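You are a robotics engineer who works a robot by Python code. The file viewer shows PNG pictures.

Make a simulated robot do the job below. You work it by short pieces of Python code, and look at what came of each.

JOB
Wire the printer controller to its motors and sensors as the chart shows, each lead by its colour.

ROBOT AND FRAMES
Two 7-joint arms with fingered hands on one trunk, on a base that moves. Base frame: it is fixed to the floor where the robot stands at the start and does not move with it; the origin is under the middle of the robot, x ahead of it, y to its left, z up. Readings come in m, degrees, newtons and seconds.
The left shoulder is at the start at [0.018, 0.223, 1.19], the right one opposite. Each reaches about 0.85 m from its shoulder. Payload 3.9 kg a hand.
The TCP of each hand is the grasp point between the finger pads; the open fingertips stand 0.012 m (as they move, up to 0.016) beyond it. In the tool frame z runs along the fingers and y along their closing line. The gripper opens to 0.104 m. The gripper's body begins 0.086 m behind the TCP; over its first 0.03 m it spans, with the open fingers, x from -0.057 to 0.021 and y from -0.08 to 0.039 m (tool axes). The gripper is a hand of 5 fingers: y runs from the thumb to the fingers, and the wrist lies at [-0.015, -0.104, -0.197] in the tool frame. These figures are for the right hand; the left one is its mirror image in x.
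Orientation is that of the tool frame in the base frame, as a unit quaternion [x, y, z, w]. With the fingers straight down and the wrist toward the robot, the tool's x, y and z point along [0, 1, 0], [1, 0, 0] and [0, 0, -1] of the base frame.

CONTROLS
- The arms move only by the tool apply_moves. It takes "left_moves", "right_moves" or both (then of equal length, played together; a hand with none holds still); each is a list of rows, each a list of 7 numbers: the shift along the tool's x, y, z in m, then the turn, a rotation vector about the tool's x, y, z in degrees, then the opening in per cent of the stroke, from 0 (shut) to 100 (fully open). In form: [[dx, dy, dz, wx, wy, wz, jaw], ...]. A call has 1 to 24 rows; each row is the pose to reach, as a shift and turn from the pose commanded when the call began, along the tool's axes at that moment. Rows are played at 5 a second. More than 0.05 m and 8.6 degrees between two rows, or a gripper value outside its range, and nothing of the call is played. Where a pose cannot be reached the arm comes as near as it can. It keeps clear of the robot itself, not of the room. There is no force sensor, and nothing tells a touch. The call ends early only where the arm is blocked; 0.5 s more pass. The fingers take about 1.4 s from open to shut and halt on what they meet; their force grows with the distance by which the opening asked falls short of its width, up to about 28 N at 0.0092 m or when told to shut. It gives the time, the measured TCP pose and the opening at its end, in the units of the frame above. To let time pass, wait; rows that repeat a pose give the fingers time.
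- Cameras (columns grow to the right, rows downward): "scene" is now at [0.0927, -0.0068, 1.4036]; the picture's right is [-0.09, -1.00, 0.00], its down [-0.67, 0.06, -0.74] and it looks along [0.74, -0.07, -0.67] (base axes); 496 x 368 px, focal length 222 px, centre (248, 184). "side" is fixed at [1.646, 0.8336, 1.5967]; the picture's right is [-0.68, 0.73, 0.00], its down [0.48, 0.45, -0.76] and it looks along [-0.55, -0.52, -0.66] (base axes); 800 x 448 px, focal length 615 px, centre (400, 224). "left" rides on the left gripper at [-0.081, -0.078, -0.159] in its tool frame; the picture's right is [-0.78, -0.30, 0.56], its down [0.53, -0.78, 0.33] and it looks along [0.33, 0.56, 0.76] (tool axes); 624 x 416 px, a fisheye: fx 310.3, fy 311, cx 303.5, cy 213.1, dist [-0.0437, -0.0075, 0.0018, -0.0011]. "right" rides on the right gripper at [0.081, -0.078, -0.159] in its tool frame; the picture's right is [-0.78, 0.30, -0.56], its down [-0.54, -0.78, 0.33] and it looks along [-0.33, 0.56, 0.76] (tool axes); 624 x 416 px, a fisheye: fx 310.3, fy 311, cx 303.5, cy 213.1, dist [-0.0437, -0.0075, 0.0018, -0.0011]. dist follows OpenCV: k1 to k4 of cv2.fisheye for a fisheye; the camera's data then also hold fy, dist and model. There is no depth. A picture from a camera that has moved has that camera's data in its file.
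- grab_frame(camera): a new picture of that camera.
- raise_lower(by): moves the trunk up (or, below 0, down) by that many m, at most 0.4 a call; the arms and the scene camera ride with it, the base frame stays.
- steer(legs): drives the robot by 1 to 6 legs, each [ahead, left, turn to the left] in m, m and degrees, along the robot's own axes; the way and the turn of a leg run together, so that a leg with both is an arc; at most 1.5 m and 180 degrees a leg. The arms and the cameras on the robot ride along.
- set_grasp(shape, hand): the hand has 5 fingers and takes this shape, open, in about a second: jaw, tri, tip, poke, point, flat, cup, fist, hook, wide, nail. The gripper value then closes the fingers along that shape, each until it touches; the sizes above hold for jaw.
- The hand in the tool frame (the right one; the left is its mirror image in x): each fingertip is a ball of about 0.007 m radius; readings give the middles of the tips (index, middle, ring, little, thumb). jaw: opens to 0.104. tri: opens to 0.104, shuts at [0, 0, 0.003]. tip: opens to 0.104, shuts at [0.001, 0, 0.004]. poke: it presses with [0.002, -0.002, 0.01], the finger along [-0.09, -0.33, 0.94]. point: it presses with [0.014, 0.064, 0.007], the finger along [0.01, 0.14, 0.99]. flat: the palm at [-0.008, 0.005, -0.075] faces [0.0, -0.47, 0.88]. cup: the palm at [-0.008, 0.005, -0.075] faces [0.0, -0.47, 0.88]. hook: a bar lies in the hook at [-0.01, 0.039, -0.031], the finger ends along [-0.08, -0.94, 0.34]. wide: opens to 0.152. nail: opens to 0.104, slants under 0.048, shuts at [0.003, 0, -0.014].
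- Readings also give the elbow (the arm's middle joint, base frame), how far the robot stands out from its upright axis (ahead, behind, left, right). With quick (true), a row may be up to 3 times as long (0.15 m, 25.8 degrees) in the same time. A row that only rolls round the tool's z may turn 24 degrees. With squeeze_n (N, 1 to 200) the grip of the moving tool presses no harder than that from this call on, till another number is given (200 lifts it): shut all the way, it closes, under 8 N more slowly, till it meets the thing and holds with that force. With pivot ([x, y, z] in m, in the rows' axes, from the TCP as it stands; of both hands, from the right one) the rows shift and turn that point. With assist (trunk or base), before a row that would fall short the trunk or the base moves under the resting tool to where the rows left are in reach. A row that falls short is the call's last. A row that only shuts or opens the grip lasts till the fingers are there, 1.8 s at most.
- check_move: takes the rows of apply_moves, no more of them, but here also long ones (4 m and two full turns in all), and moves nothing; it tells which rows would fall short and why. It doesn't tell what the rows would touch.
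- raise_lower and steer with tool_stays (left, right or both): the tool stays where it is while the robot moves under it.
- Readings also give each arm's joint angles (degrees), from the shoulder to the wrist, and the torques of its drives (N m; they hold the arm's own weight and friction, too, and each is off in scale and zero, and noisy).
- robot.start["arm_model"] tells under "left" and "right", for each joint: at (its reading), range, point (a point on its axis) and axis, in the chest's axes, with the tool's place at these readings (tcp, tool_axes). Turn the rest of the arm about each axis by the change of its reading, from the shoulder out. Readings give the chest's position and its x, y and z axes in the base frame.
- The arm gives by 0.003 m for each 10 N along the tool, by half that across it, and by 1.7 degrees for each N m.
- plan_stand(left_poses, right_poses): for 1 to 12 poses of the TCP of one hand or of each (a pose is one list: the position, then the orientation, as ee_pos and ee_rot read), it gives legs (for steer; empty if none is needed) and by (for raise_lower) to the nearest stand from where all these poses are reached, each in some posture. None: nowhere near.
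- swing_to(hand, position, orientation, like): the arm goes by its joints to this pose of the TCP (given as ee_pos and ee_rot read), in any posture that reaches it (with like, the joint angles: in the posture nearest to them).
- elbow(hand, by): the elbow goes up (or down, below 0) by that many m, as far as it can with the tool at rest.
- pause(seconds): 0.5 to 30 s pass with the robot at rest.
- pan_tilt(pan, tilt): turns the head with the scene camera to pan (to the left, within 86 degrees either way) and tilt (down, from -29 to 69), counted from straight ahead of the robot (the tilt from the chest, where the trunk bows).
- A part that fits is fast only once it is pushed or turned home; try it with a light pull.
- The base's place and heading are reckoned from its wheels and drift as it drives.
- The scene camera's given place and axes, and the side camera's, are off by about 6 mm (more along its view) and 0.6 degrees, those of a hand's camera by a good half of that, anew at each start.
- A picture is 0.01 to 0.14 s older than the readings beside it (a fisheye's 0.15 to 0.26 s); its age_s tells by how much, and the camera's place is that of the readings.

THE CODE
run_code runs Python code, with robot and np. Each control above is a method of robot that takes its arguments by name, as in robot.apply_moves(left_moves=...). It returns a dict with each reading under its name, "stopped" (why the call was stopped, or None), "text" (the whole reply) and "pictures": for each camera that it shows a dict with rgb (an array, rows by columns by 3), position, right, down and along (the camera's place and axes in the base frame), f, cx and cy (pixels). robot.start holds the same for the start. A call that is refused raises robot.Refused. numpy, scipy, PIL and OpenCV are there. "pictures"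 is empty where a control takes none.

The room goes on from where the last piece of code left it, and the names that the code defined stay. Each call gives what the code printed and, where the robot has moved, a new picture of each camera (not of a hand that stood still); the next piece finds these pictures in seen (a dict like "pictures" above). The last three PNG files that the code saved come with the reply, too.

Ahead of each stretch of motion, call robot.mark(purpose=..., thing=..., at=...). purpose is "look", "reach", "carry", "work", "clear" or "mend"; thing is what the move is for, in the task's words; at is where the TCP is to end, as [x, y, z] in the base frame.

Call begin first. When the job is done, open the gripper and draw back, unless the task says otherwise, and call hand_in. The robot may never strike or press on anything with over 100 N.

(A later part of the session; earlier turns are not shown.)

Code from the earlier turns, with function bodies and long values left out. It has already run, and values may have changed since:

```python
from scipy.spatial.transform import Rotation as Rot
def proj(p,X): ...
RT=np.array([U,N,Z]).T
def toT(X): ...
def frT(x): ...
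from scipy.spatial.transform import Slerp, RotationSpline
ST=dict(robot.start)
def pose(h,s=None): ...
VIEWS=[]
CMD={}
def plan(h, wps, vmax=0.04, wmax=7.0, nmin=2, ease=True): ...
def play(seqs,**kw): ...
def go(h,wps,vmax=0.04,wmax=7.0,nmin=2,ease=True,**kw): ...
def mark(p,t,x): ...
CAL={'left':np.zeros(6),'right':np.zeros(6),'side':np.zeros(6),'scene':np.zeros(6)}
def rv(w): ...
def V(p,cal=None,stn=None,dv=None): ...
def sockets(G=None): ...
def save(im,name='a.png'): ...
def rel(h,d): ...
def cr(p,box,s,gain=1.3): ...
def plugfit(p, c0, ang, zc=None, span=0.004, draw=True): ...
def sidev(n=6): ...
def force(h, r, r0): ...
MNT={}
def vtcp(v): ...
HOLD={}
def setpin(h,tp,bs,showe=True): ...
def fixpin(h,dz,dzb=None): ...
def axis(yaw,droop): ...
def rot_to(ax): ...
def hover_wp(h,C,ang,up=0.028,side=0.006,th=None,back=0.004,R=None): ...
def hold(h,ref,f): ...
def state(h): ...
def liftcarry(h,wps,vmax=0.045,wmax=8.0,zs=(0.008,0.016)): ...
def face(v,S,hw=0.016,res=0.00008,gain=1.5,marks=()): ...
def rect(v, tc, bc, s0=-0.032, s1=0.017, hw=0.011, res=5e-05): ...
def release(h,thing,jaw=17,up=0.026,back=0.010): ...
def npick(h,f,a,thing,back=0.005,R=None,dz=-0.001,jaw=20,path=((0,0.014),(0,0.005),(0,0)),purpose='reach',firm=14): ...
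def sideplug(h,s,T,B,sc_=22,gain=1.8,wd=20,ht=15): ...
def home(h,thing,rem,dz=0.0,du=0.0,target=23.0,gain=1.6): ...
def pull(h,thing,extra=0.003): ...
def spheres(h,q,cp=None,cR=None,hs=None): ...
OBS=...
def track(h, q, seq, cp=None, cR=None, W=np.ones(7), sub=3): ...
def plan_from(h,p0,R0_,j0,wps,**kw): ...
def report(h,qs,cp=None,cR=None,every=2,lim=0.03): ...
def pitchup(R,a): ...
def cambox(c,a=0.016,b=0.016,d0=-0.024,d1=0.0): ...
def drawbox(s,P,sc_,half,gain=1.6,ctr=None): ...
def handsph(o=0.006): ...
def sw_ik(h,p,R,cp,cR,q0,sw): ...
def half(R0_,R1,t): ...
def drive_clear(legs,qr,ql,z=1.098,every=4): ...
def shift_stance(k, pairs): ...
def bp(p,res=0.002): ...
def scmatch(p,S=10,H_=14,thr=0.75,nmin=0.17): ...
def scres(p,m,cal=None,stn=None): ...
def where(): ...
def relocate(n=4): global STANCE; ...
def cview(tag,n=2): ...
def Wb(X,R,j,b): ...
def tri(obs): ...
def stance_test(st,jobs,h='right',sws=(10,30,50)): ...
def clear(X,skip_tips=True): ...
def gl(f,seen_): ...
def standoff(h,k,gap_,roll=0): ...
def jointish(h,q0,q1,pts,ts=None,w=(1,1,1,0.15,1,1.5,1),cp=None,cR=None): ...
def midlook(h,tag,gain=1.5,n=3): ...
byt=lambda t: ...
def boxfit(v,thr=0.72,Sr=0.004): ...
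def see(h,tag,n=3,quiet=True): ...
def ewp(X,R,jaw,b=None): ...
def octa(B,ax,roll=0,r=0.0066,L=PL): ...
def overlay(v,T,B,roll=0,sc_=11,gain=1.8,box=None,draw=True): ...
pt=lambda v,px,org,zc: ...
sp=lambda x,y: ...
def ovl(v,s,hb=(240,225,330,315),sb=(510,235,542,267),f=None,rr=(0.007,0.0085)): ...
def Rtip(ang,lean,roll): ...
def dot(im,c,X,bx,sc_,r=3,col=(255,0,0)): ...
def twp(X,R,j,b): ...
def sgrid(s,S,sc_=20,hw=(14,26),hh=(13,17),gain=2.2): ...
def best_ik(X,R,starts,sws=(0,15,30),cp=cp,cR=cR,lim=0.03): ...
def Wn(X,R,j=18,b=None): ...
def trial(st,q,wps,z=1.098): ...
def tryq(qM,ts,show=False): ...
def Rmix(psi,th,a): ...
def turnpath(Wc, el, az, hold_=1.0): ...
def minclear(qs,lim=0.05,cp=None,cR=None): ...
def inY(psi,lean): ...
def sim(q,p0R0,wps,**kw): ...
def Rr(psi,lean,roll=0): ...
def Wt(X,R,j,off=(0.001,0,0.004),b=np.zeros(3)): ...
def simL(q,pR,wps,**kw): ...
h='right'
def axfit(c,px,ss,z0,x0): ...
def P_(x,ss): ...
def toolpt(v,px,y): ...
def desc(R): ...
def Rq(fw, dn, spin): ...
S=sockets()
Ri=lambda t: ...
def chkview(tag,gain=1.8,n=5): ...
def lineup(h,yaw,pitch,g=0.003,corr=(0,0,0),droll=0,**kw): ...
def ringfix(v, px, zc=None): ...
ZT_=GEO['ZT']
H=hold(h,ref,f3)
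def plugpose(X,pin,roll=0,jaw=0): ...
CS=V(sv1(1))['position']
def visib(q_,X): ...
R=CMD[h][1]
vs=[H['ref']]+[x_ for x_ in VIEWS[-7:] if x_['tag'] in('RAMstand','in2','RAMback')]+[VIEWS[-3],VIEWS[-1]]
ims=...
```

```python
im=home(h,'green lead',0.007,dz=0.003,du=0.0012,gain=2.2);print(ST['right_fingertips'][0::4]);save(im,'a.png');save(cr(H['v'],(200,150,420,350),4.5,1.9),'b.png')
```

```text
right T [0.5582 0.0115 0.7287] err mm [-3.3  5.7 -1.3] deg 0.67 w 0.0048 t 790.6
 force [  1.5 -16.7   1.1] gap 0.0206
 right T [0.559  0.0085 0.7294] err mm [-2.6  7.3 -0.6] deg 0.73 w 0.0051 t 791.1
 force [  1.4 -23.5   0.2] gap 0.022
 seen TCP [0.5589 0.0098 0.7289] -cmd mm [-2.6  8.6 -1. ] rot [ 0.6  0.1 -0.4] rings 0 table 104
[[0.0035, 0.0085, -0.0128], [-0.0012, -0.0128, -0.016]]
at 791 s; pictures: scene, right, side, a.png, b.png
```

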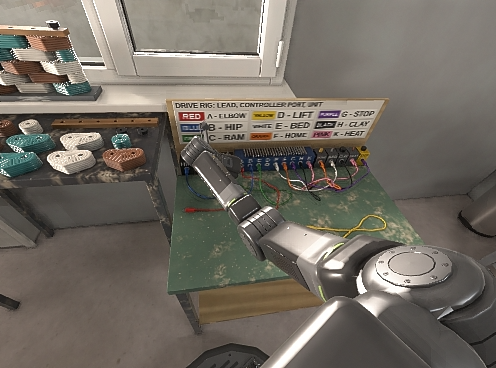

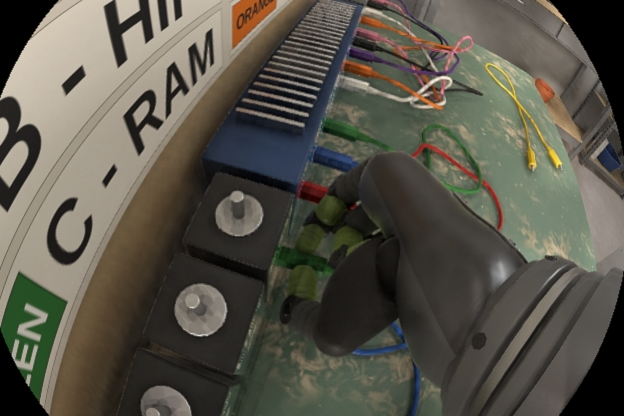

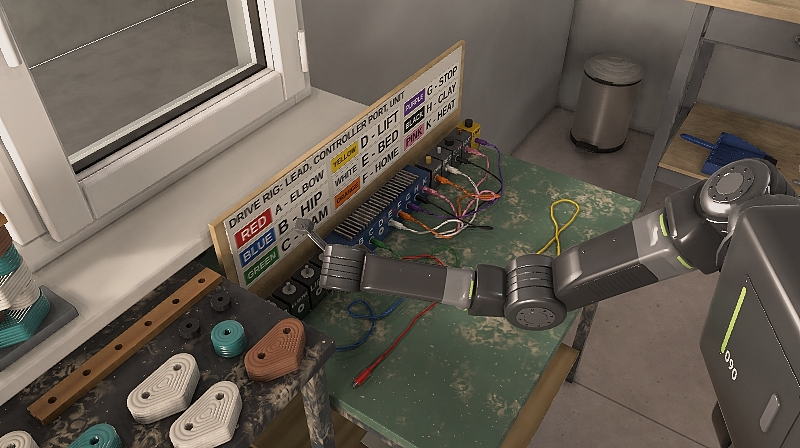

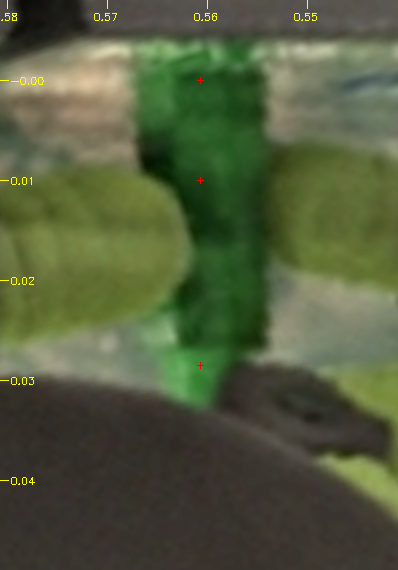

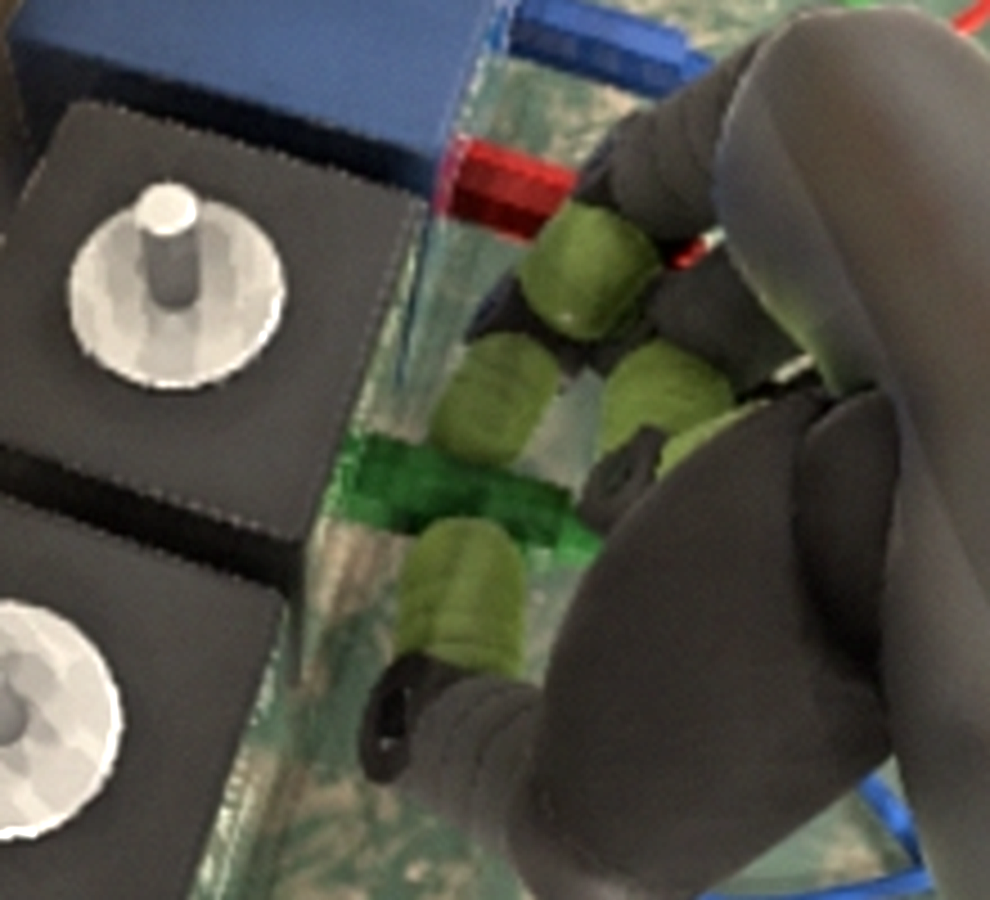

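```python
im=pull(h,'green lead',extra=0.003);save(im,'a.png');save(cr(H['v'],(200,150,420,350),4.5,1.9),'b.png')
```

```text
right T [0.5591 0.0113 0.7304] err mm [-2.4 -3.6  0.5] deg 0.26 w 0.005 t 792.0
 pull force [1.7 5.9 4.7] gap 0.0202
 seen TCP [0.5594 0.0105 0.7298] -cmd mm [-2.1 -4.4 -0.1] rot [ 0.1 -0.1 -0.2] rings 0 table 107
at 792 s; pictures: scene, left, side, a.png, b.png
```

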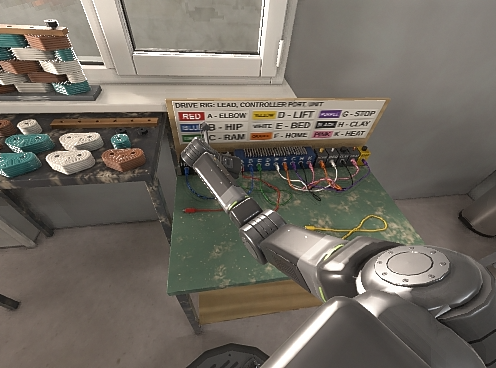

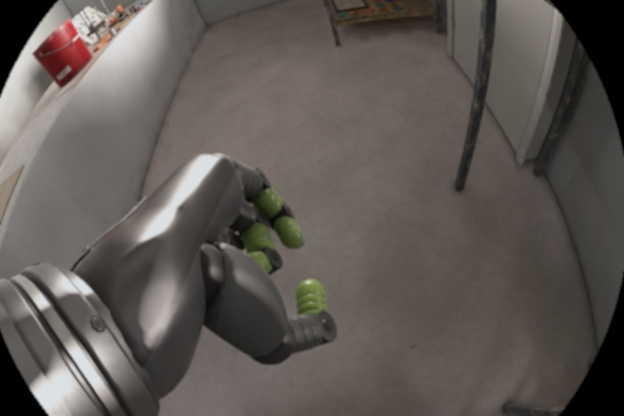

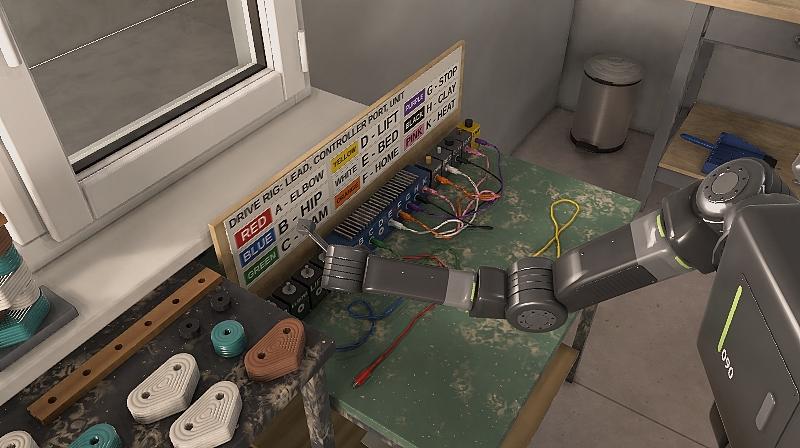

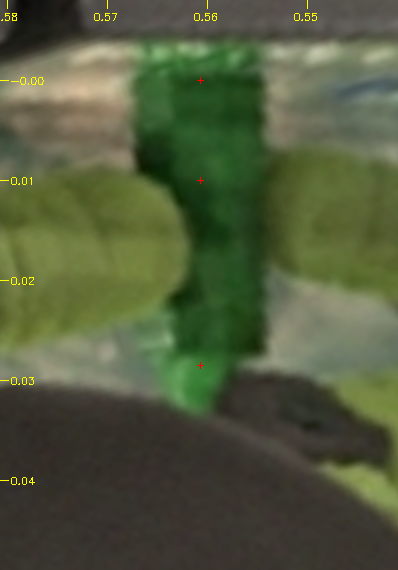

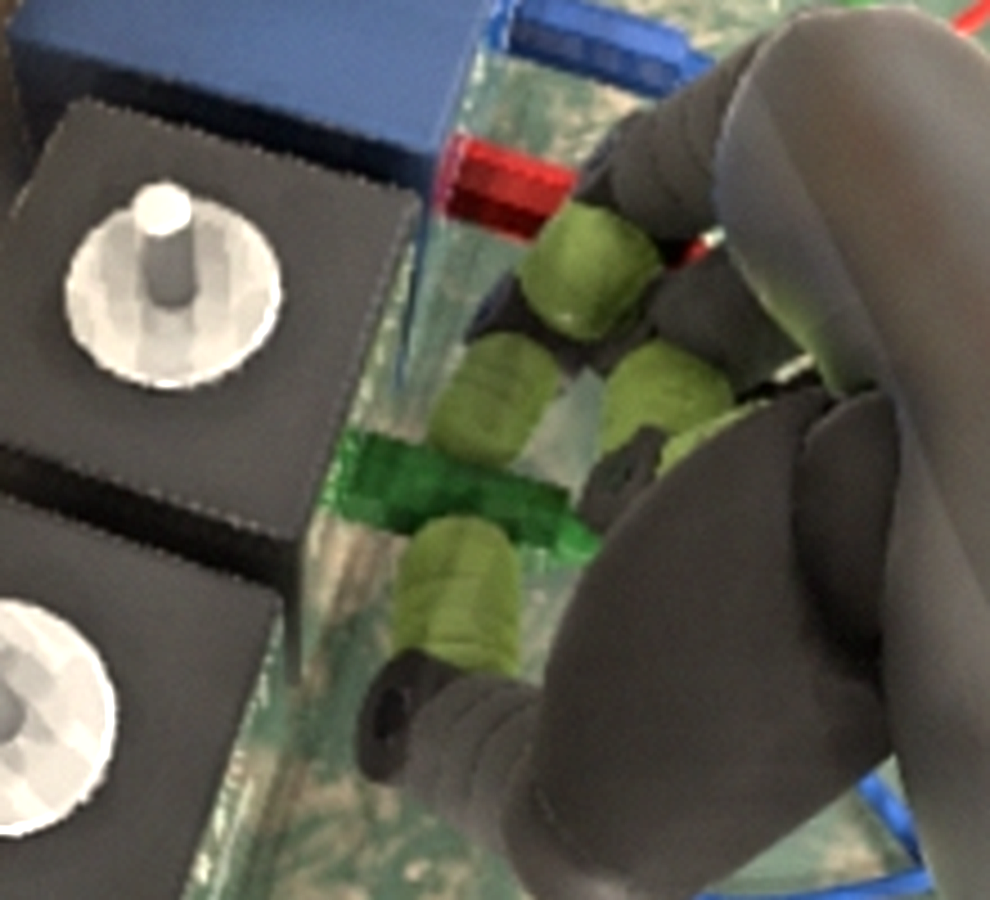

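```python
w0=release(h,'green lead',jaw=16,up=0.028,back=0.012)
q=np.array(ST['right_joint angles']);f=plugfit(VIEWS[286] if VIEWS[286]['tag']=='hover' else VIEWS[287],(0.705,0.166),-8);C,ang=f[0],f[1]
hv=hover_wp(h,C,ang,up=0.028,side=0.008);sl=Slerp([0,1],Rot.from_matrix([CMD[h][1],hv[1]]))
wps=[w0,(frT([0.61,0.09,0.775]),sl(0.4).as_matrix(),20),(frT([0.685,0.16,0.755]),sl(0.9).as_matrix(),22),hv]
s,qs=sim(q,CMD[h],wps)
mark('reach','red lead',hv[0]);go(h,wps)
a=see(h,'hover',4,quiet=False);f2=plugfit(a,C[:2],ang);save(f2[2],'a.png');save(cr(a,(0,0,624,416),2,1.3),'b.png');s_=sidev(4);save(cr(s_,(280,220,480,420),5,1.3),'c.png');print(ST['right_joint angles'])
```

```text
right T [0.5585 0.0122 0.7298] err mm [-3.  -0.7 -0.1] deg 0.14 w 0.012 t 792.8
 plug [0.7041 0.1665 0.7048] pin -3.4 score 0.51
  rows 16 sw [10, 14, 18, 22, 27, 31] 31 {'boxes': (0.007, 'thumb', 0)} q4max 110.0 q6 -104.0 -68.0 end [ 20.  24. -20. 106.   8. -68.  68.]
 right T [0.7032 0.1725 0.7212] err mm [-1.  -0.2  1.6] deg 0.22 w 0.0223 t 796.5
  dv [-0.9 -2.6  1.2 -4.2  4.5  2.3] tab [4, 4, 4] {'D': (0.93, [0.0, 0.2]), 'LIFT': (0.98, [-0.1, -0.1]), 'ELBOW': (0.98, [0.0, -0.1])}
 seen TCP [0.7016 0.1706 0.7214] -cmd mm [-2.6 -2.1  1.8] rot [ 0.3  0.2 -0.2] rings 3 table 12
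 plug [0.7027 0.166  0.7048] pin -3.8 score 0.5
[20.0, 24.3, -20.5, 105.5, 9.0, -67.7, 68.6]
at 797 s; pictures: scene, right, side, a.png, b.png, c.png
```

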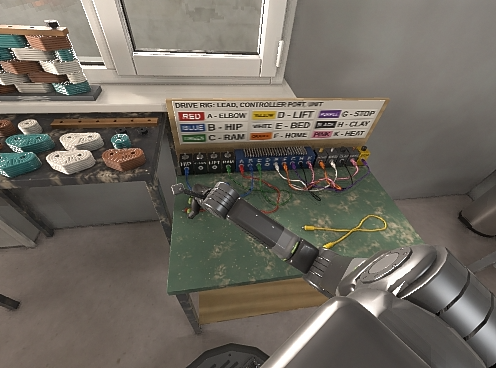

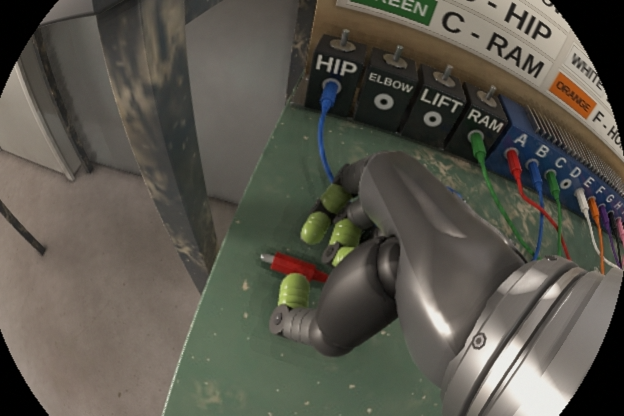

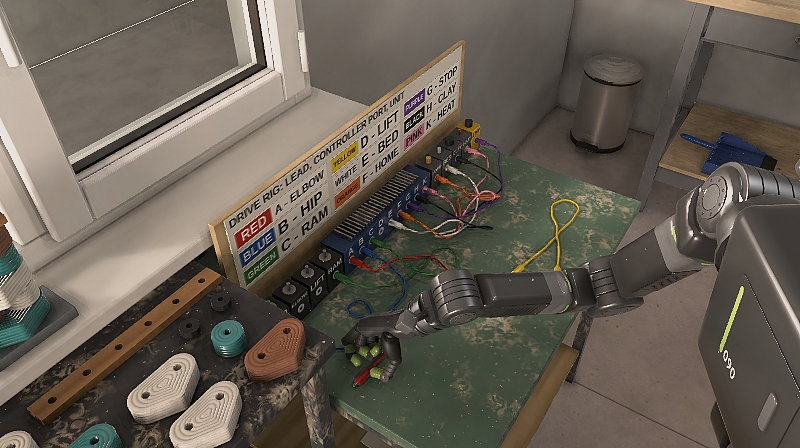

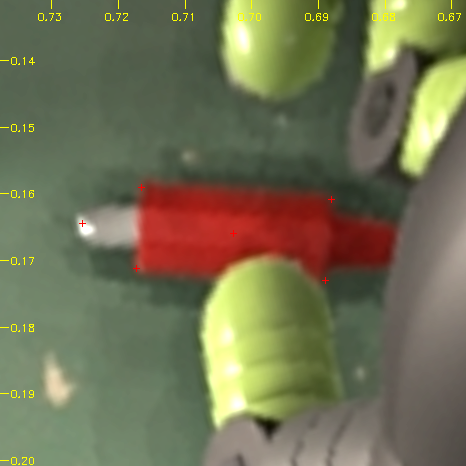

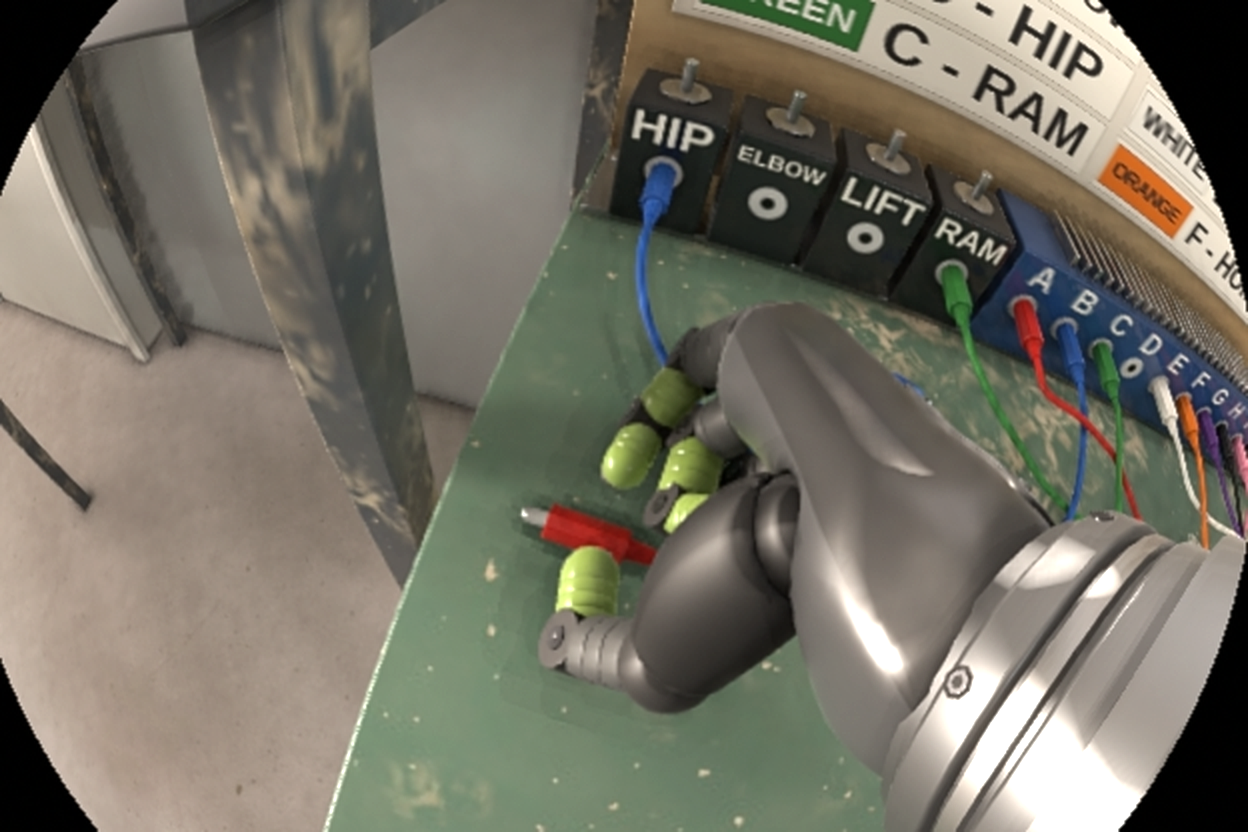

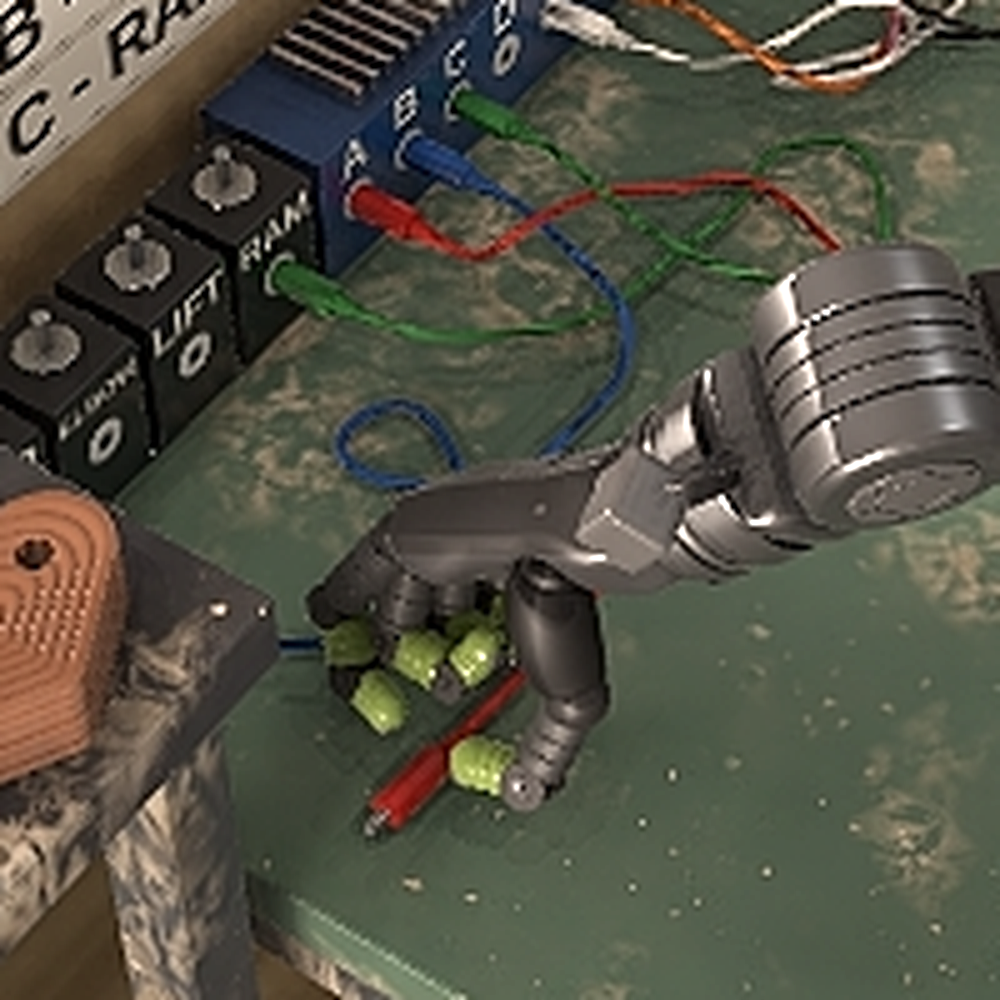

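```python
ref=npick(h,f2,a,'red lead',dz=-0.0012,jaw=20,firm=10)
f3=plugfit(ref,f2[0][:2],f2[1]);save(f3[2],'a.png');H=hold(h,ref,f3);H['k']='ELBOW';Sk=S['ELBOW'];q=np.array(ST['right_joint angles'])
for pin,rl,X in((-75,-15,[0.668,0.06,0.75]),(-90,-20,Sk+[0,0.04,0]),(-90,-20,Sk+[0,0.028,0]),(-90,-24,Sk+[0,0.028,0]),(-90,-16,Sk+[0,0.028,0]),(-90,-20,Sk+[0,0.012,0])):
    w=plugpose(X,pin,rl);q_,e=sw_ik(h,w[0],w[1],None,None,(40,7,-3,65,-40,-95,115),10);d=np.array([np.cos(np.radians(pin)),np.sin(np.radians(pin)),0]);S_=spheres(h,q_)
    dh=np.linalg.norm(S_[:,:3]-np.c_[np.full(len(S_),S['HIP'][0]),np.clip(S_[:,1],0,0.06),np.full(len(S_),S['HIP'][2])],axis=1)-S_[:,3]-0.0066
    print(pin,rl,[visib(q_,np.array(X)+d*s_) for s_ in(0.023,0.014,0.005)],minclear([q_],0.03),'HIP',dh.min().round(3),q_.round())
```

```text
right T [0.7013 0.1659 0.6936] err mm [-2.  -0.3  3. ] deg 0.42 w 0.0219 t 797.7
 table force [-0.   0.8 -2.4]
 right T [0.7012 0.1655 0.6936] err mm [-2.1 -0.7  3. ] deg 0.4 w 0.0128 t 798.7
 gap 0.0256
 right T [0.6998 0.1659 0.6934] err mm [-3.5 -0.4  2.8] deg 0.4 w 0.0096 t 799.5
 gap 0.0231 [-0.7  2.2 -1.3]
 seen TCP [0.7011 0.1637 0.6927] -cmd mm [-2.2 -2.6  2.1] rot [ 0.1 -0.1  0.4] rings 3 table 21
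 tips z [9.2 9.3] gap 0.0231 [0.0047, 0.01, -0.0149] [0.0027, -0.013, -0.0161]
 plug [0.7023 0.1651 0.7048] pin -1.2 score 0.59
 in tool [ 0.0066 -0.0015 -0.0102] [ 0.8818 -0.0392  0.4699]
 grip 19.3 mm behind the front
-75 -15 [(np.float64(0.01), 'thumb'), (np.float64(0.003), 'thumb'), (np.float64(-0.002), 'thumb')] {'neigh': (0.02, 'wrist', 0)} HIP 0.016 [ 43.   4. -11.  74. -22. -97. 121.]
-90 -20 [(np.float64(0.002), 'thumb'), (np.float64(-0.002), 'thumb'), (np.float64(-0.005), 'thumb')] {'neigh': (0.013, 'wrist', 0)} HIP 0.006 [ 49.   3. -11.  62. -19. -97. 137.]
-90 -20 [(np.float64(0.001), 'thumb'), (np.float64(-0.003), 'thumb'), (np.float64(-0.005), 'thumb')] {'boxes': (0.026, 'thumb', 0), 'neigh': (0.013, 'wrist', 0)} HIP 0.006 [ 51.   3. -10.  58. -19. -95. 137.]
-90 -24 [(np.float64(-0.001), 'thumb'), (np.float64(-0.006), 'thumb'), (np.float64(-0.003), 'thumb')] {'boxes': (0.026, 'thumb', 0), 'neigh': (0.025, 'wrist', 0)} HIP 0.009 [ 49.   4.  -9.  61. -16. -94. 137.]
-90 -16 [(np.float64(-0.006), 'wrist'), (np.float64(-0.009), 'wrist'), (np.float64(-0.01), 'wrist')] {'boxes': (0.026, 'thumb', 0), 'neigh': (-0.0, 'wrist', 0)} HIP 0.004 [ 52.   2. -11.  55. -22. -96. 137.]
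-90 -20 [(np.float64(0.001), 'thumb'), (np.float64(-0.003), 'thumb'), (np.float64(-0.004), 'thumb')] {'boxes': (0.01, 'thumb', 0), 'neigh': (0.013, 'wrist', 0)} HIP 0.006 [ 54.   4. -10.  52. -19. -92. 137.]
at 799 s; pictures: scene, right, side, a.png
```

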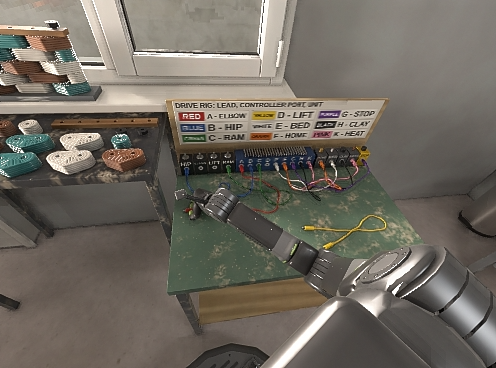

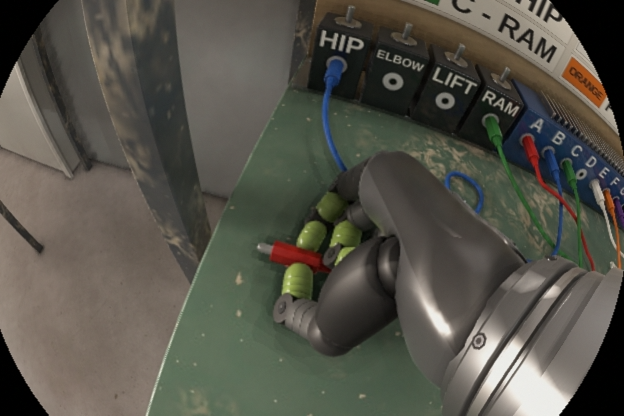

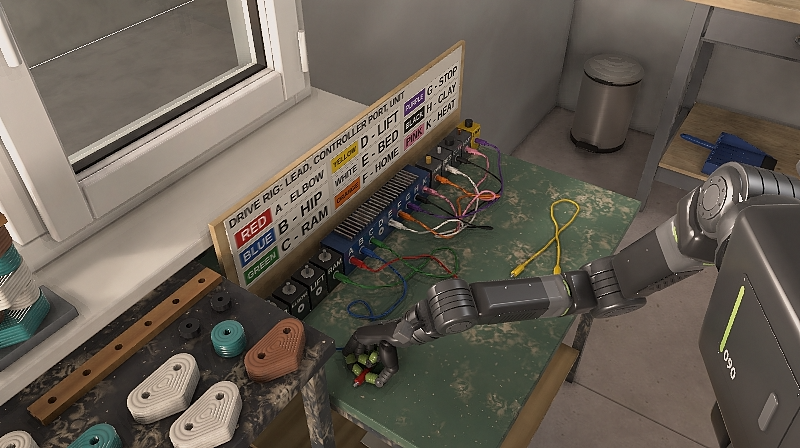

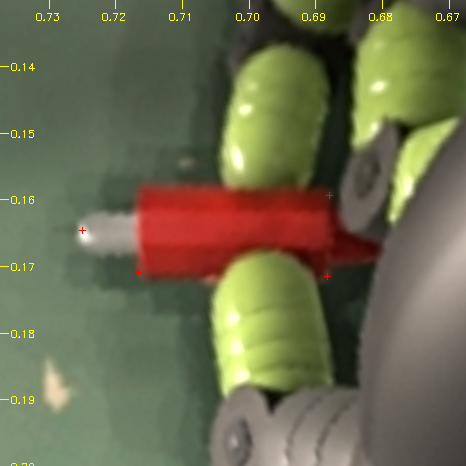

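```python
for pin,rl,X in((-70,-25,[0.668,0.06,0.755]),(-78,-28,[0.666,0.055,0.75]),(-90,-28,Sk+[0,0.028,0]),(-90,-32,Sk+[0,0.028,0]),(-90,-36,Sk+[0,0.028,0]),(-90,-32,Sk+[0,0.008,0])):
    w=plugpose(X,pin,rl);q_,e=sw_ik(h,w[0],w[1],None,None,(40,7,-3,65,-40,-95,115),10);d=np.array([np.cos(np.radians(pin)),np.sin(np.radians(pin)),0]);S_=spheres(h,q_)
    dd={k:(np.linalg.norm(S_[:,:3]-np.c_[np.full(len(S_),S[k][0]),np.clip(S_[:,1],0,0.06),np.full(len(S_),S[k][2])],axis=1)-S_[:,3]-0.0066).min().round(3) for k in('HIP','RAM')}
    print(pin,rl,[visib(q_,np.array(X)+d*s_) for s_ in(0.023,0.014,0.005)],minclear([q_],0.04),dd,q_.round())
def occl(X):
    # is the sight line from X to the side camera cut by the next table?
    t=np.linspace(0,1,200)[:,None];P=X+(CS-X)*t;lo,hi=OBS['neigh'];return bool(((P>lo)&(P<hi)).all(1).any())
print(occl(Sk+[0,0.005,0]),occl(Sk+[0,0.03,0.01]),proj(V(s_),Sk+[0,0.005,0]))
```

```text
-70 -25 [(np.float64(0.012), 'thumb'), (np.float64(0.004), 'thumb'), (np.float64(-0.004), 'thumb')] {} {'HIP': np.float64(0.027), 'RAM': np.float64(0.04)} [ 41.   7.  -7.  79. -10. -96. 117.]
-78 -28 [(np.float64(0.007), 'thumb'), (np.float64(-0.001), 'thumb'), (np.float64(-0.007), 'thumb')] {} {'HIP': np.float64(0.022), 'RAM': np.float64(0.036)} [ 42.   6.  -7.  76.  -9. -96. 125.]
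-90 -28 [(np.float64(-0.002), 'thumb'), (np.float64(-0.009), 'thumb'), (np.float64(-0.005), 'thumb')] {'boxes': (0.026, 'thumb', 0), 'neigh': (0.038, 'wrist', 0)} {'HIP': np.float64(0.012), 'RAM': np.float64(0.032)} [ 48.   5.  -8.  64. -12. -94. 138.]
-90 -32 [(np.float64(-0.002), 'thumb'), (np.float64(-0.008), 'thumb'), (np.float64(-0.004), 'thumb')] {'boxes': (0.026, 'thumb', 0)} {'HIP': np.float64(0.015), 'RAM': np.float64(0.031)} [ 47.   6.  -7.  66.  -8. -92. 138.]
-90 -36 [(np.float64(0.0), 'thumb'), (np.float64(-0.004), 'thumb'), (np.float64(-0.002), 'thumb')] {'boxes': (0.026, 'thumb', 0)} {'HIP': np.float64(0.017), 'RAM': np.float64(0.031)} [ 46.   7.  -6.  68.  -5. -91. 138.]
-90 -32 [(np.float64(-0.003), 'thumb'), (np.float64(-0.008), 'thumb'), (np.float64(-0.004), 'thumb')] {'boxes': (0.006, 'thumb', 0)} {'HIP': np.float64(0.015), 'RAM': np.float64(0.031)} [ 50.   7.  -7.  59.  -8. -89. 137.]
True False [302.7711 308.8516]
at 799 s; pictures: none, as the robot has not moved
```

```python
wps=[plugpose([0.692,0.135,ZT_+0.042],-22,-7),plugpose([0.676,0.09,ZT_+0.056],-50,-18),plugpose([0.667,0.056,0.748],-72,-27)]
seq=liftcarry(h,wps,vmax=0.03,wmax=7);qs=track(h,q,seq,sub=1);print(len(seq),np.array(qs)[:,5].min().round(),minclear(qs,0.035))
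mark('carry','red lead',standoff(h,'ELBOW',0.008,-28)[0]);play({h:seq});midlook(h,'ELBOWmid',gain=1.7);save(cr(H['s'],(270,270,400,390),8,1.4),'c.png')
```

```text
15 -94.0 {'table': (0.032, 'fing', 0)}
 right T [0.6709 0.0585 0.7368] err mm [-2.3 -0.7  0.6] deg 0.4 w 0.0082 t 803.5
  dv [ 0.6  0.4  2.3 -0.4  0.4 -1.4] tab [34, 34, 33] {'LIFT': (0.96, [-0.0, 0.1]), 'ELBOW': (0.97, [-0.0, 0.1])}
 seen TCP [0.671  0.0584 0.736 ] -cmd mm [-2.2 -0.8 -0.2] rot [-0.3  0.3  0.3] rings 2 table 101
 gap 0.0234 rigid T [0.6745 0.0344 0.7476] 18.3 0.2 cam [0.662 0.059 0.929]
 fingertip shift (tool) mm [-0.3 -0.4  0.4]
at 804 s; pictures: scene, right, side, a.png, b.png, c.png
```

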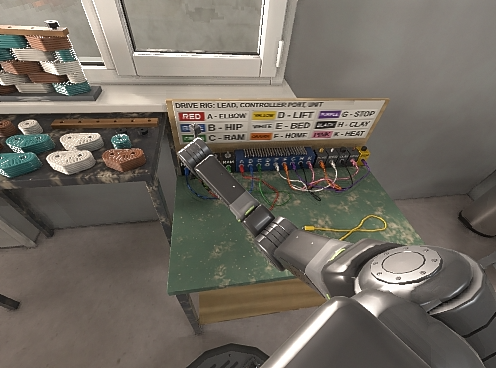

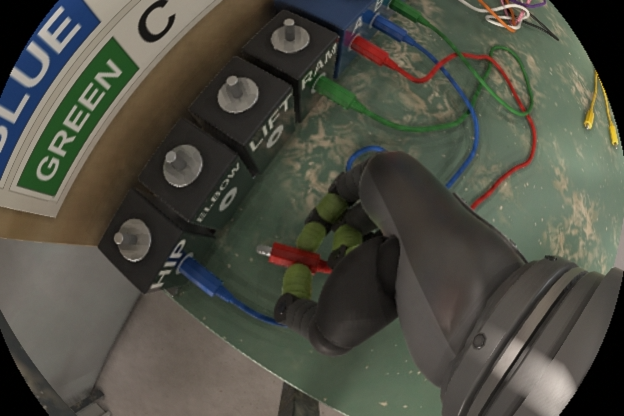

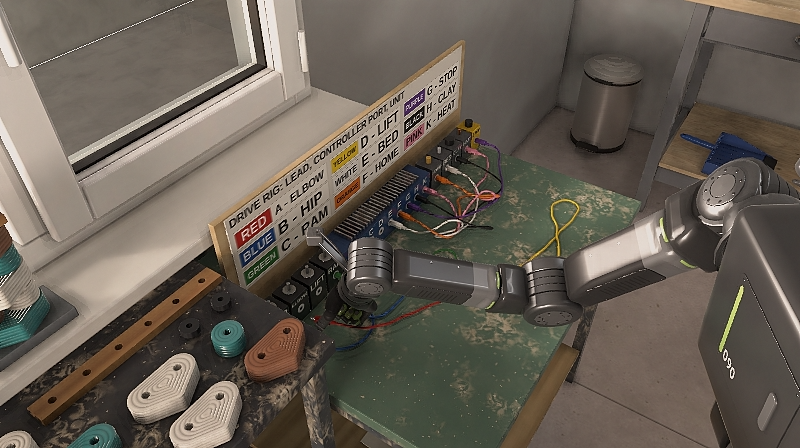

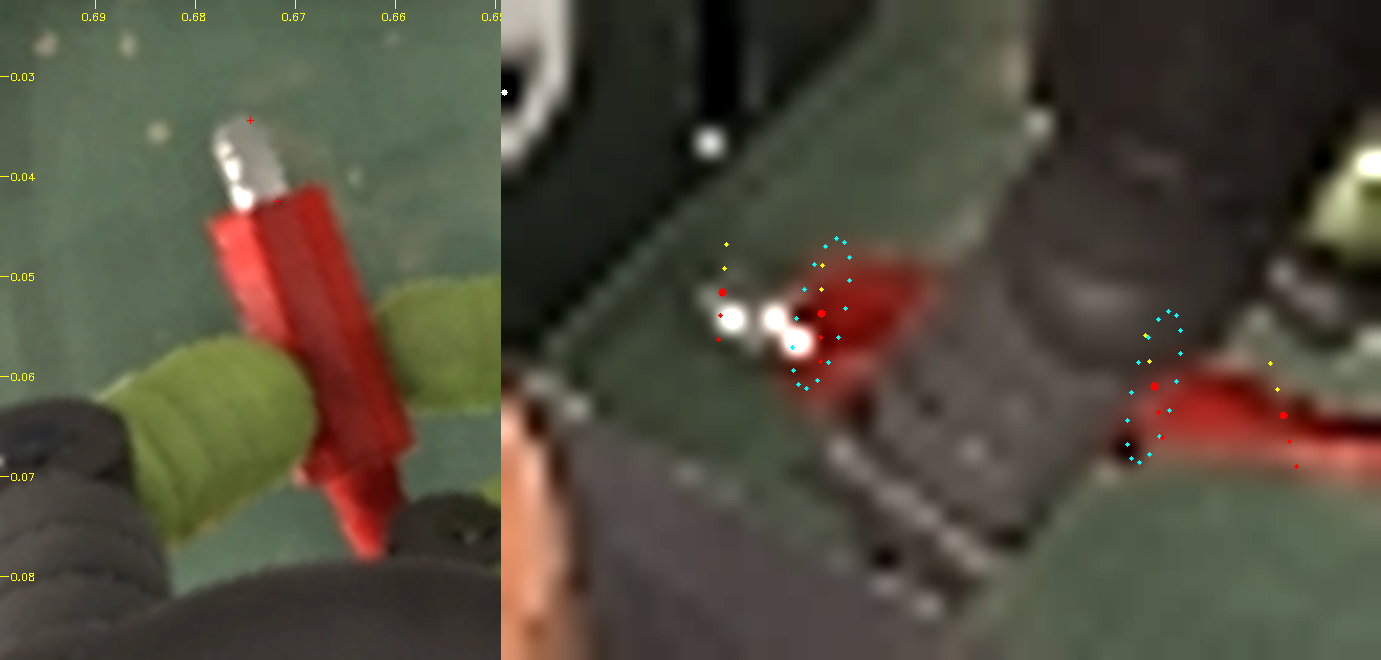

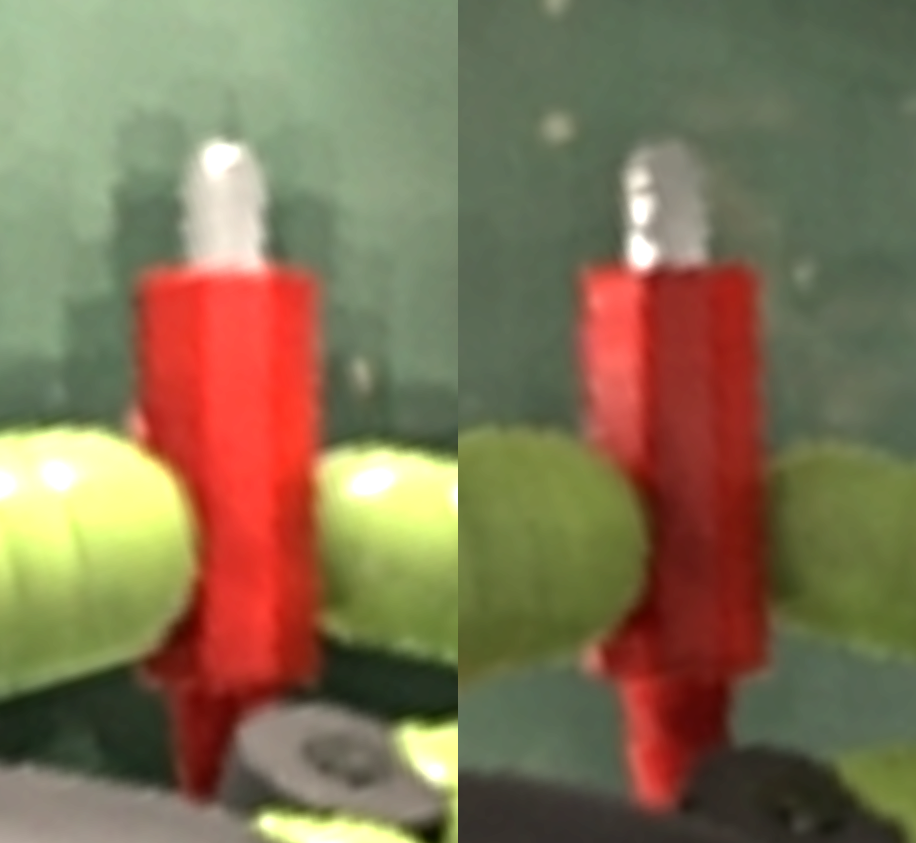

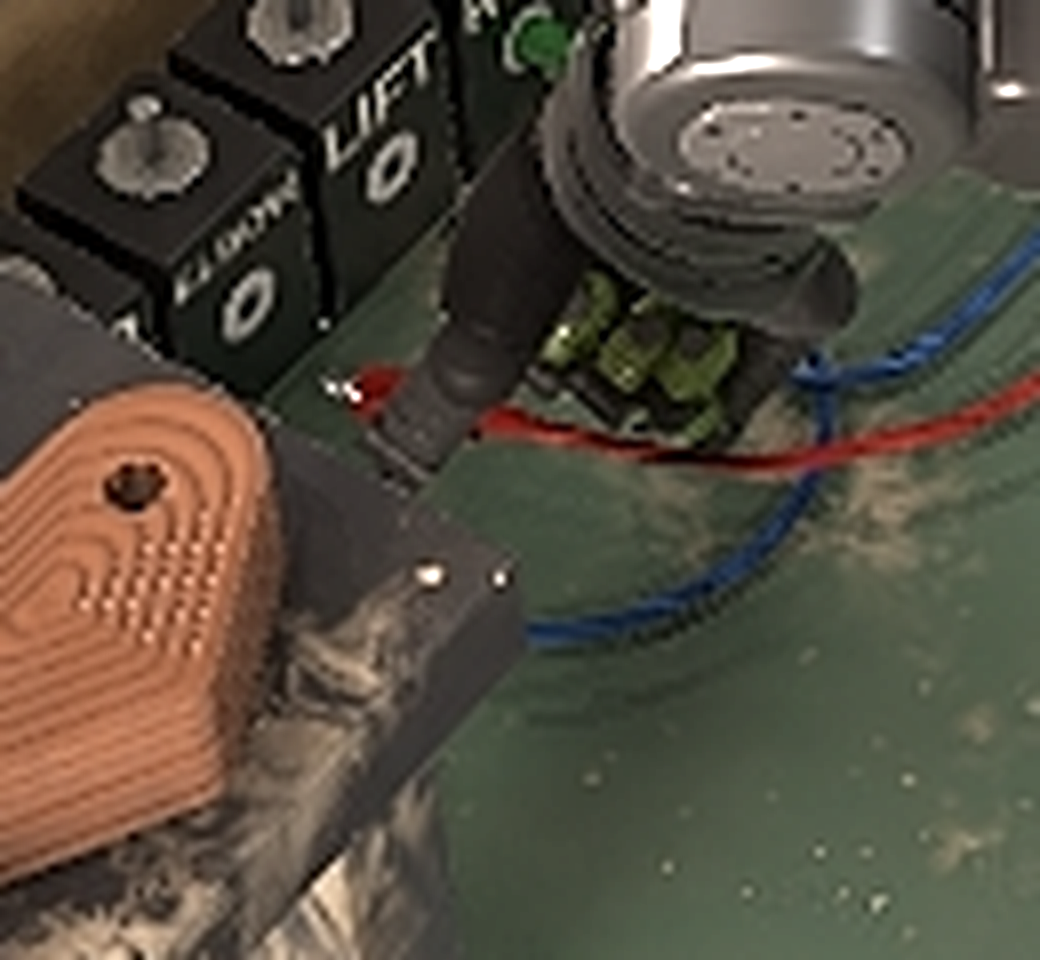

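```python
setpin(h,(236,119),(267,202),showe=False);fixpin(h,-1.2,-1.2);T,B,y_,p_=state(h);print(y_,p_)
save(sideplug(h,H['s'],T,B,sc_=28,gain=1.4,wd=22,ht=14),'a.png')
```

```text
tip-socket [13.3 34.2  7.6]
20.48035731180955 -7.13232953757295e-13
at 804 s; pictures: a.png
```

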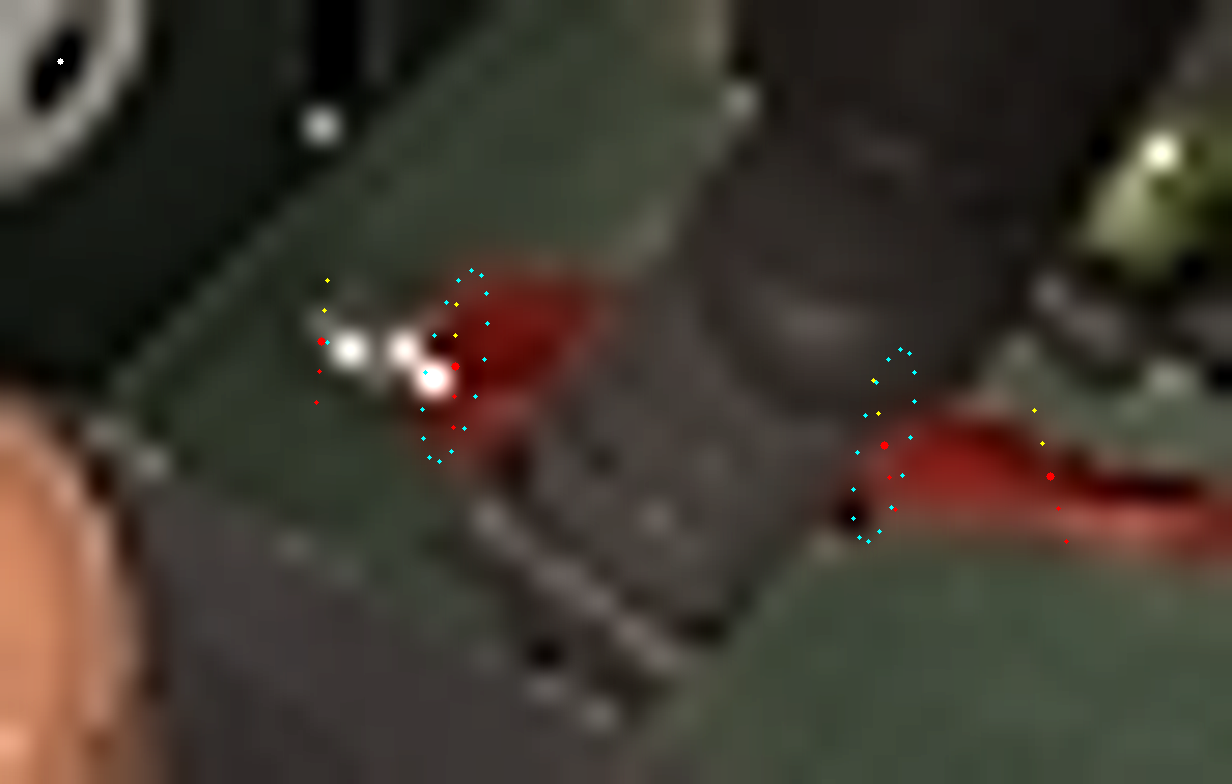

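```python
fixpin(h,-0.5,-0.75)
def stand2(h,thing,yaw,pitch,g=0.005,gain=1.9,droll=0,bf=(-0.0027,-0.0003,0.0)):
    H=HOLD[h];Sk=sockets()[H['k']];v0=H['v'];b=v0['bias']*0.5+np.array(bf)*0.5
    c=V(v0);T=c['position']+c['R']@H['tipc'];Q=rv([0,np.radians(droll),0])@rot_to(axis(yaw,pitch)).T;p,_=vtcp(v0);Re=RT@Q@RT.T@CMD[h][1];pe=frT(Sk+[0,g,0]+Q@(p-T)-b)
    wps=[(pe+RT@np.array([0.0005,0.009,0.001]),Re,0),(pe,Re,0)];qs=track(h,np.array(ST[h+'_joint angles']),plan(h,wps),sub=1);print(minclear(qs,0.03),qs[-1].round())
    mark('carry',thing,pe);go(h,wps,vmax=0.012)
    v=chkview(H['k']+'stand',gain=gain);save(face(v,Sk,gain=gain),'b.png');return v
v=stand2(h,'red lead',19.5,1.5,droll=-1.5);s_=sidev(10);T,B,y_,p_=state(h);save(sideplug(h,s_,T,B,sc_=28,gain=1.6,wd=22,ht=14),'c.png')
```

```text
tip-socket [13.2 34.3  8.3]
{'boxes': (0.025, 'thumb', 5)} [ 49.   8. -11.  63.  -7. -95. 141.]
 right T [0.6672 0.0309 0.7295] err mm [-1.7  0.7  0.9] deg 0.28 w 0.0082 t 805.1
 seen TCP [0.6673 0.033  0.7282] -cmd mm [-1.5  2.8 -0.4] rot [-0.1  0.2  0. ] rings 2 table 134
 model tip [ 0.8  8.4 -0.4] 0.7 0.1 0.0234
at 805 s; pictures: scene, right, side, a.png, b.png, c.png
```

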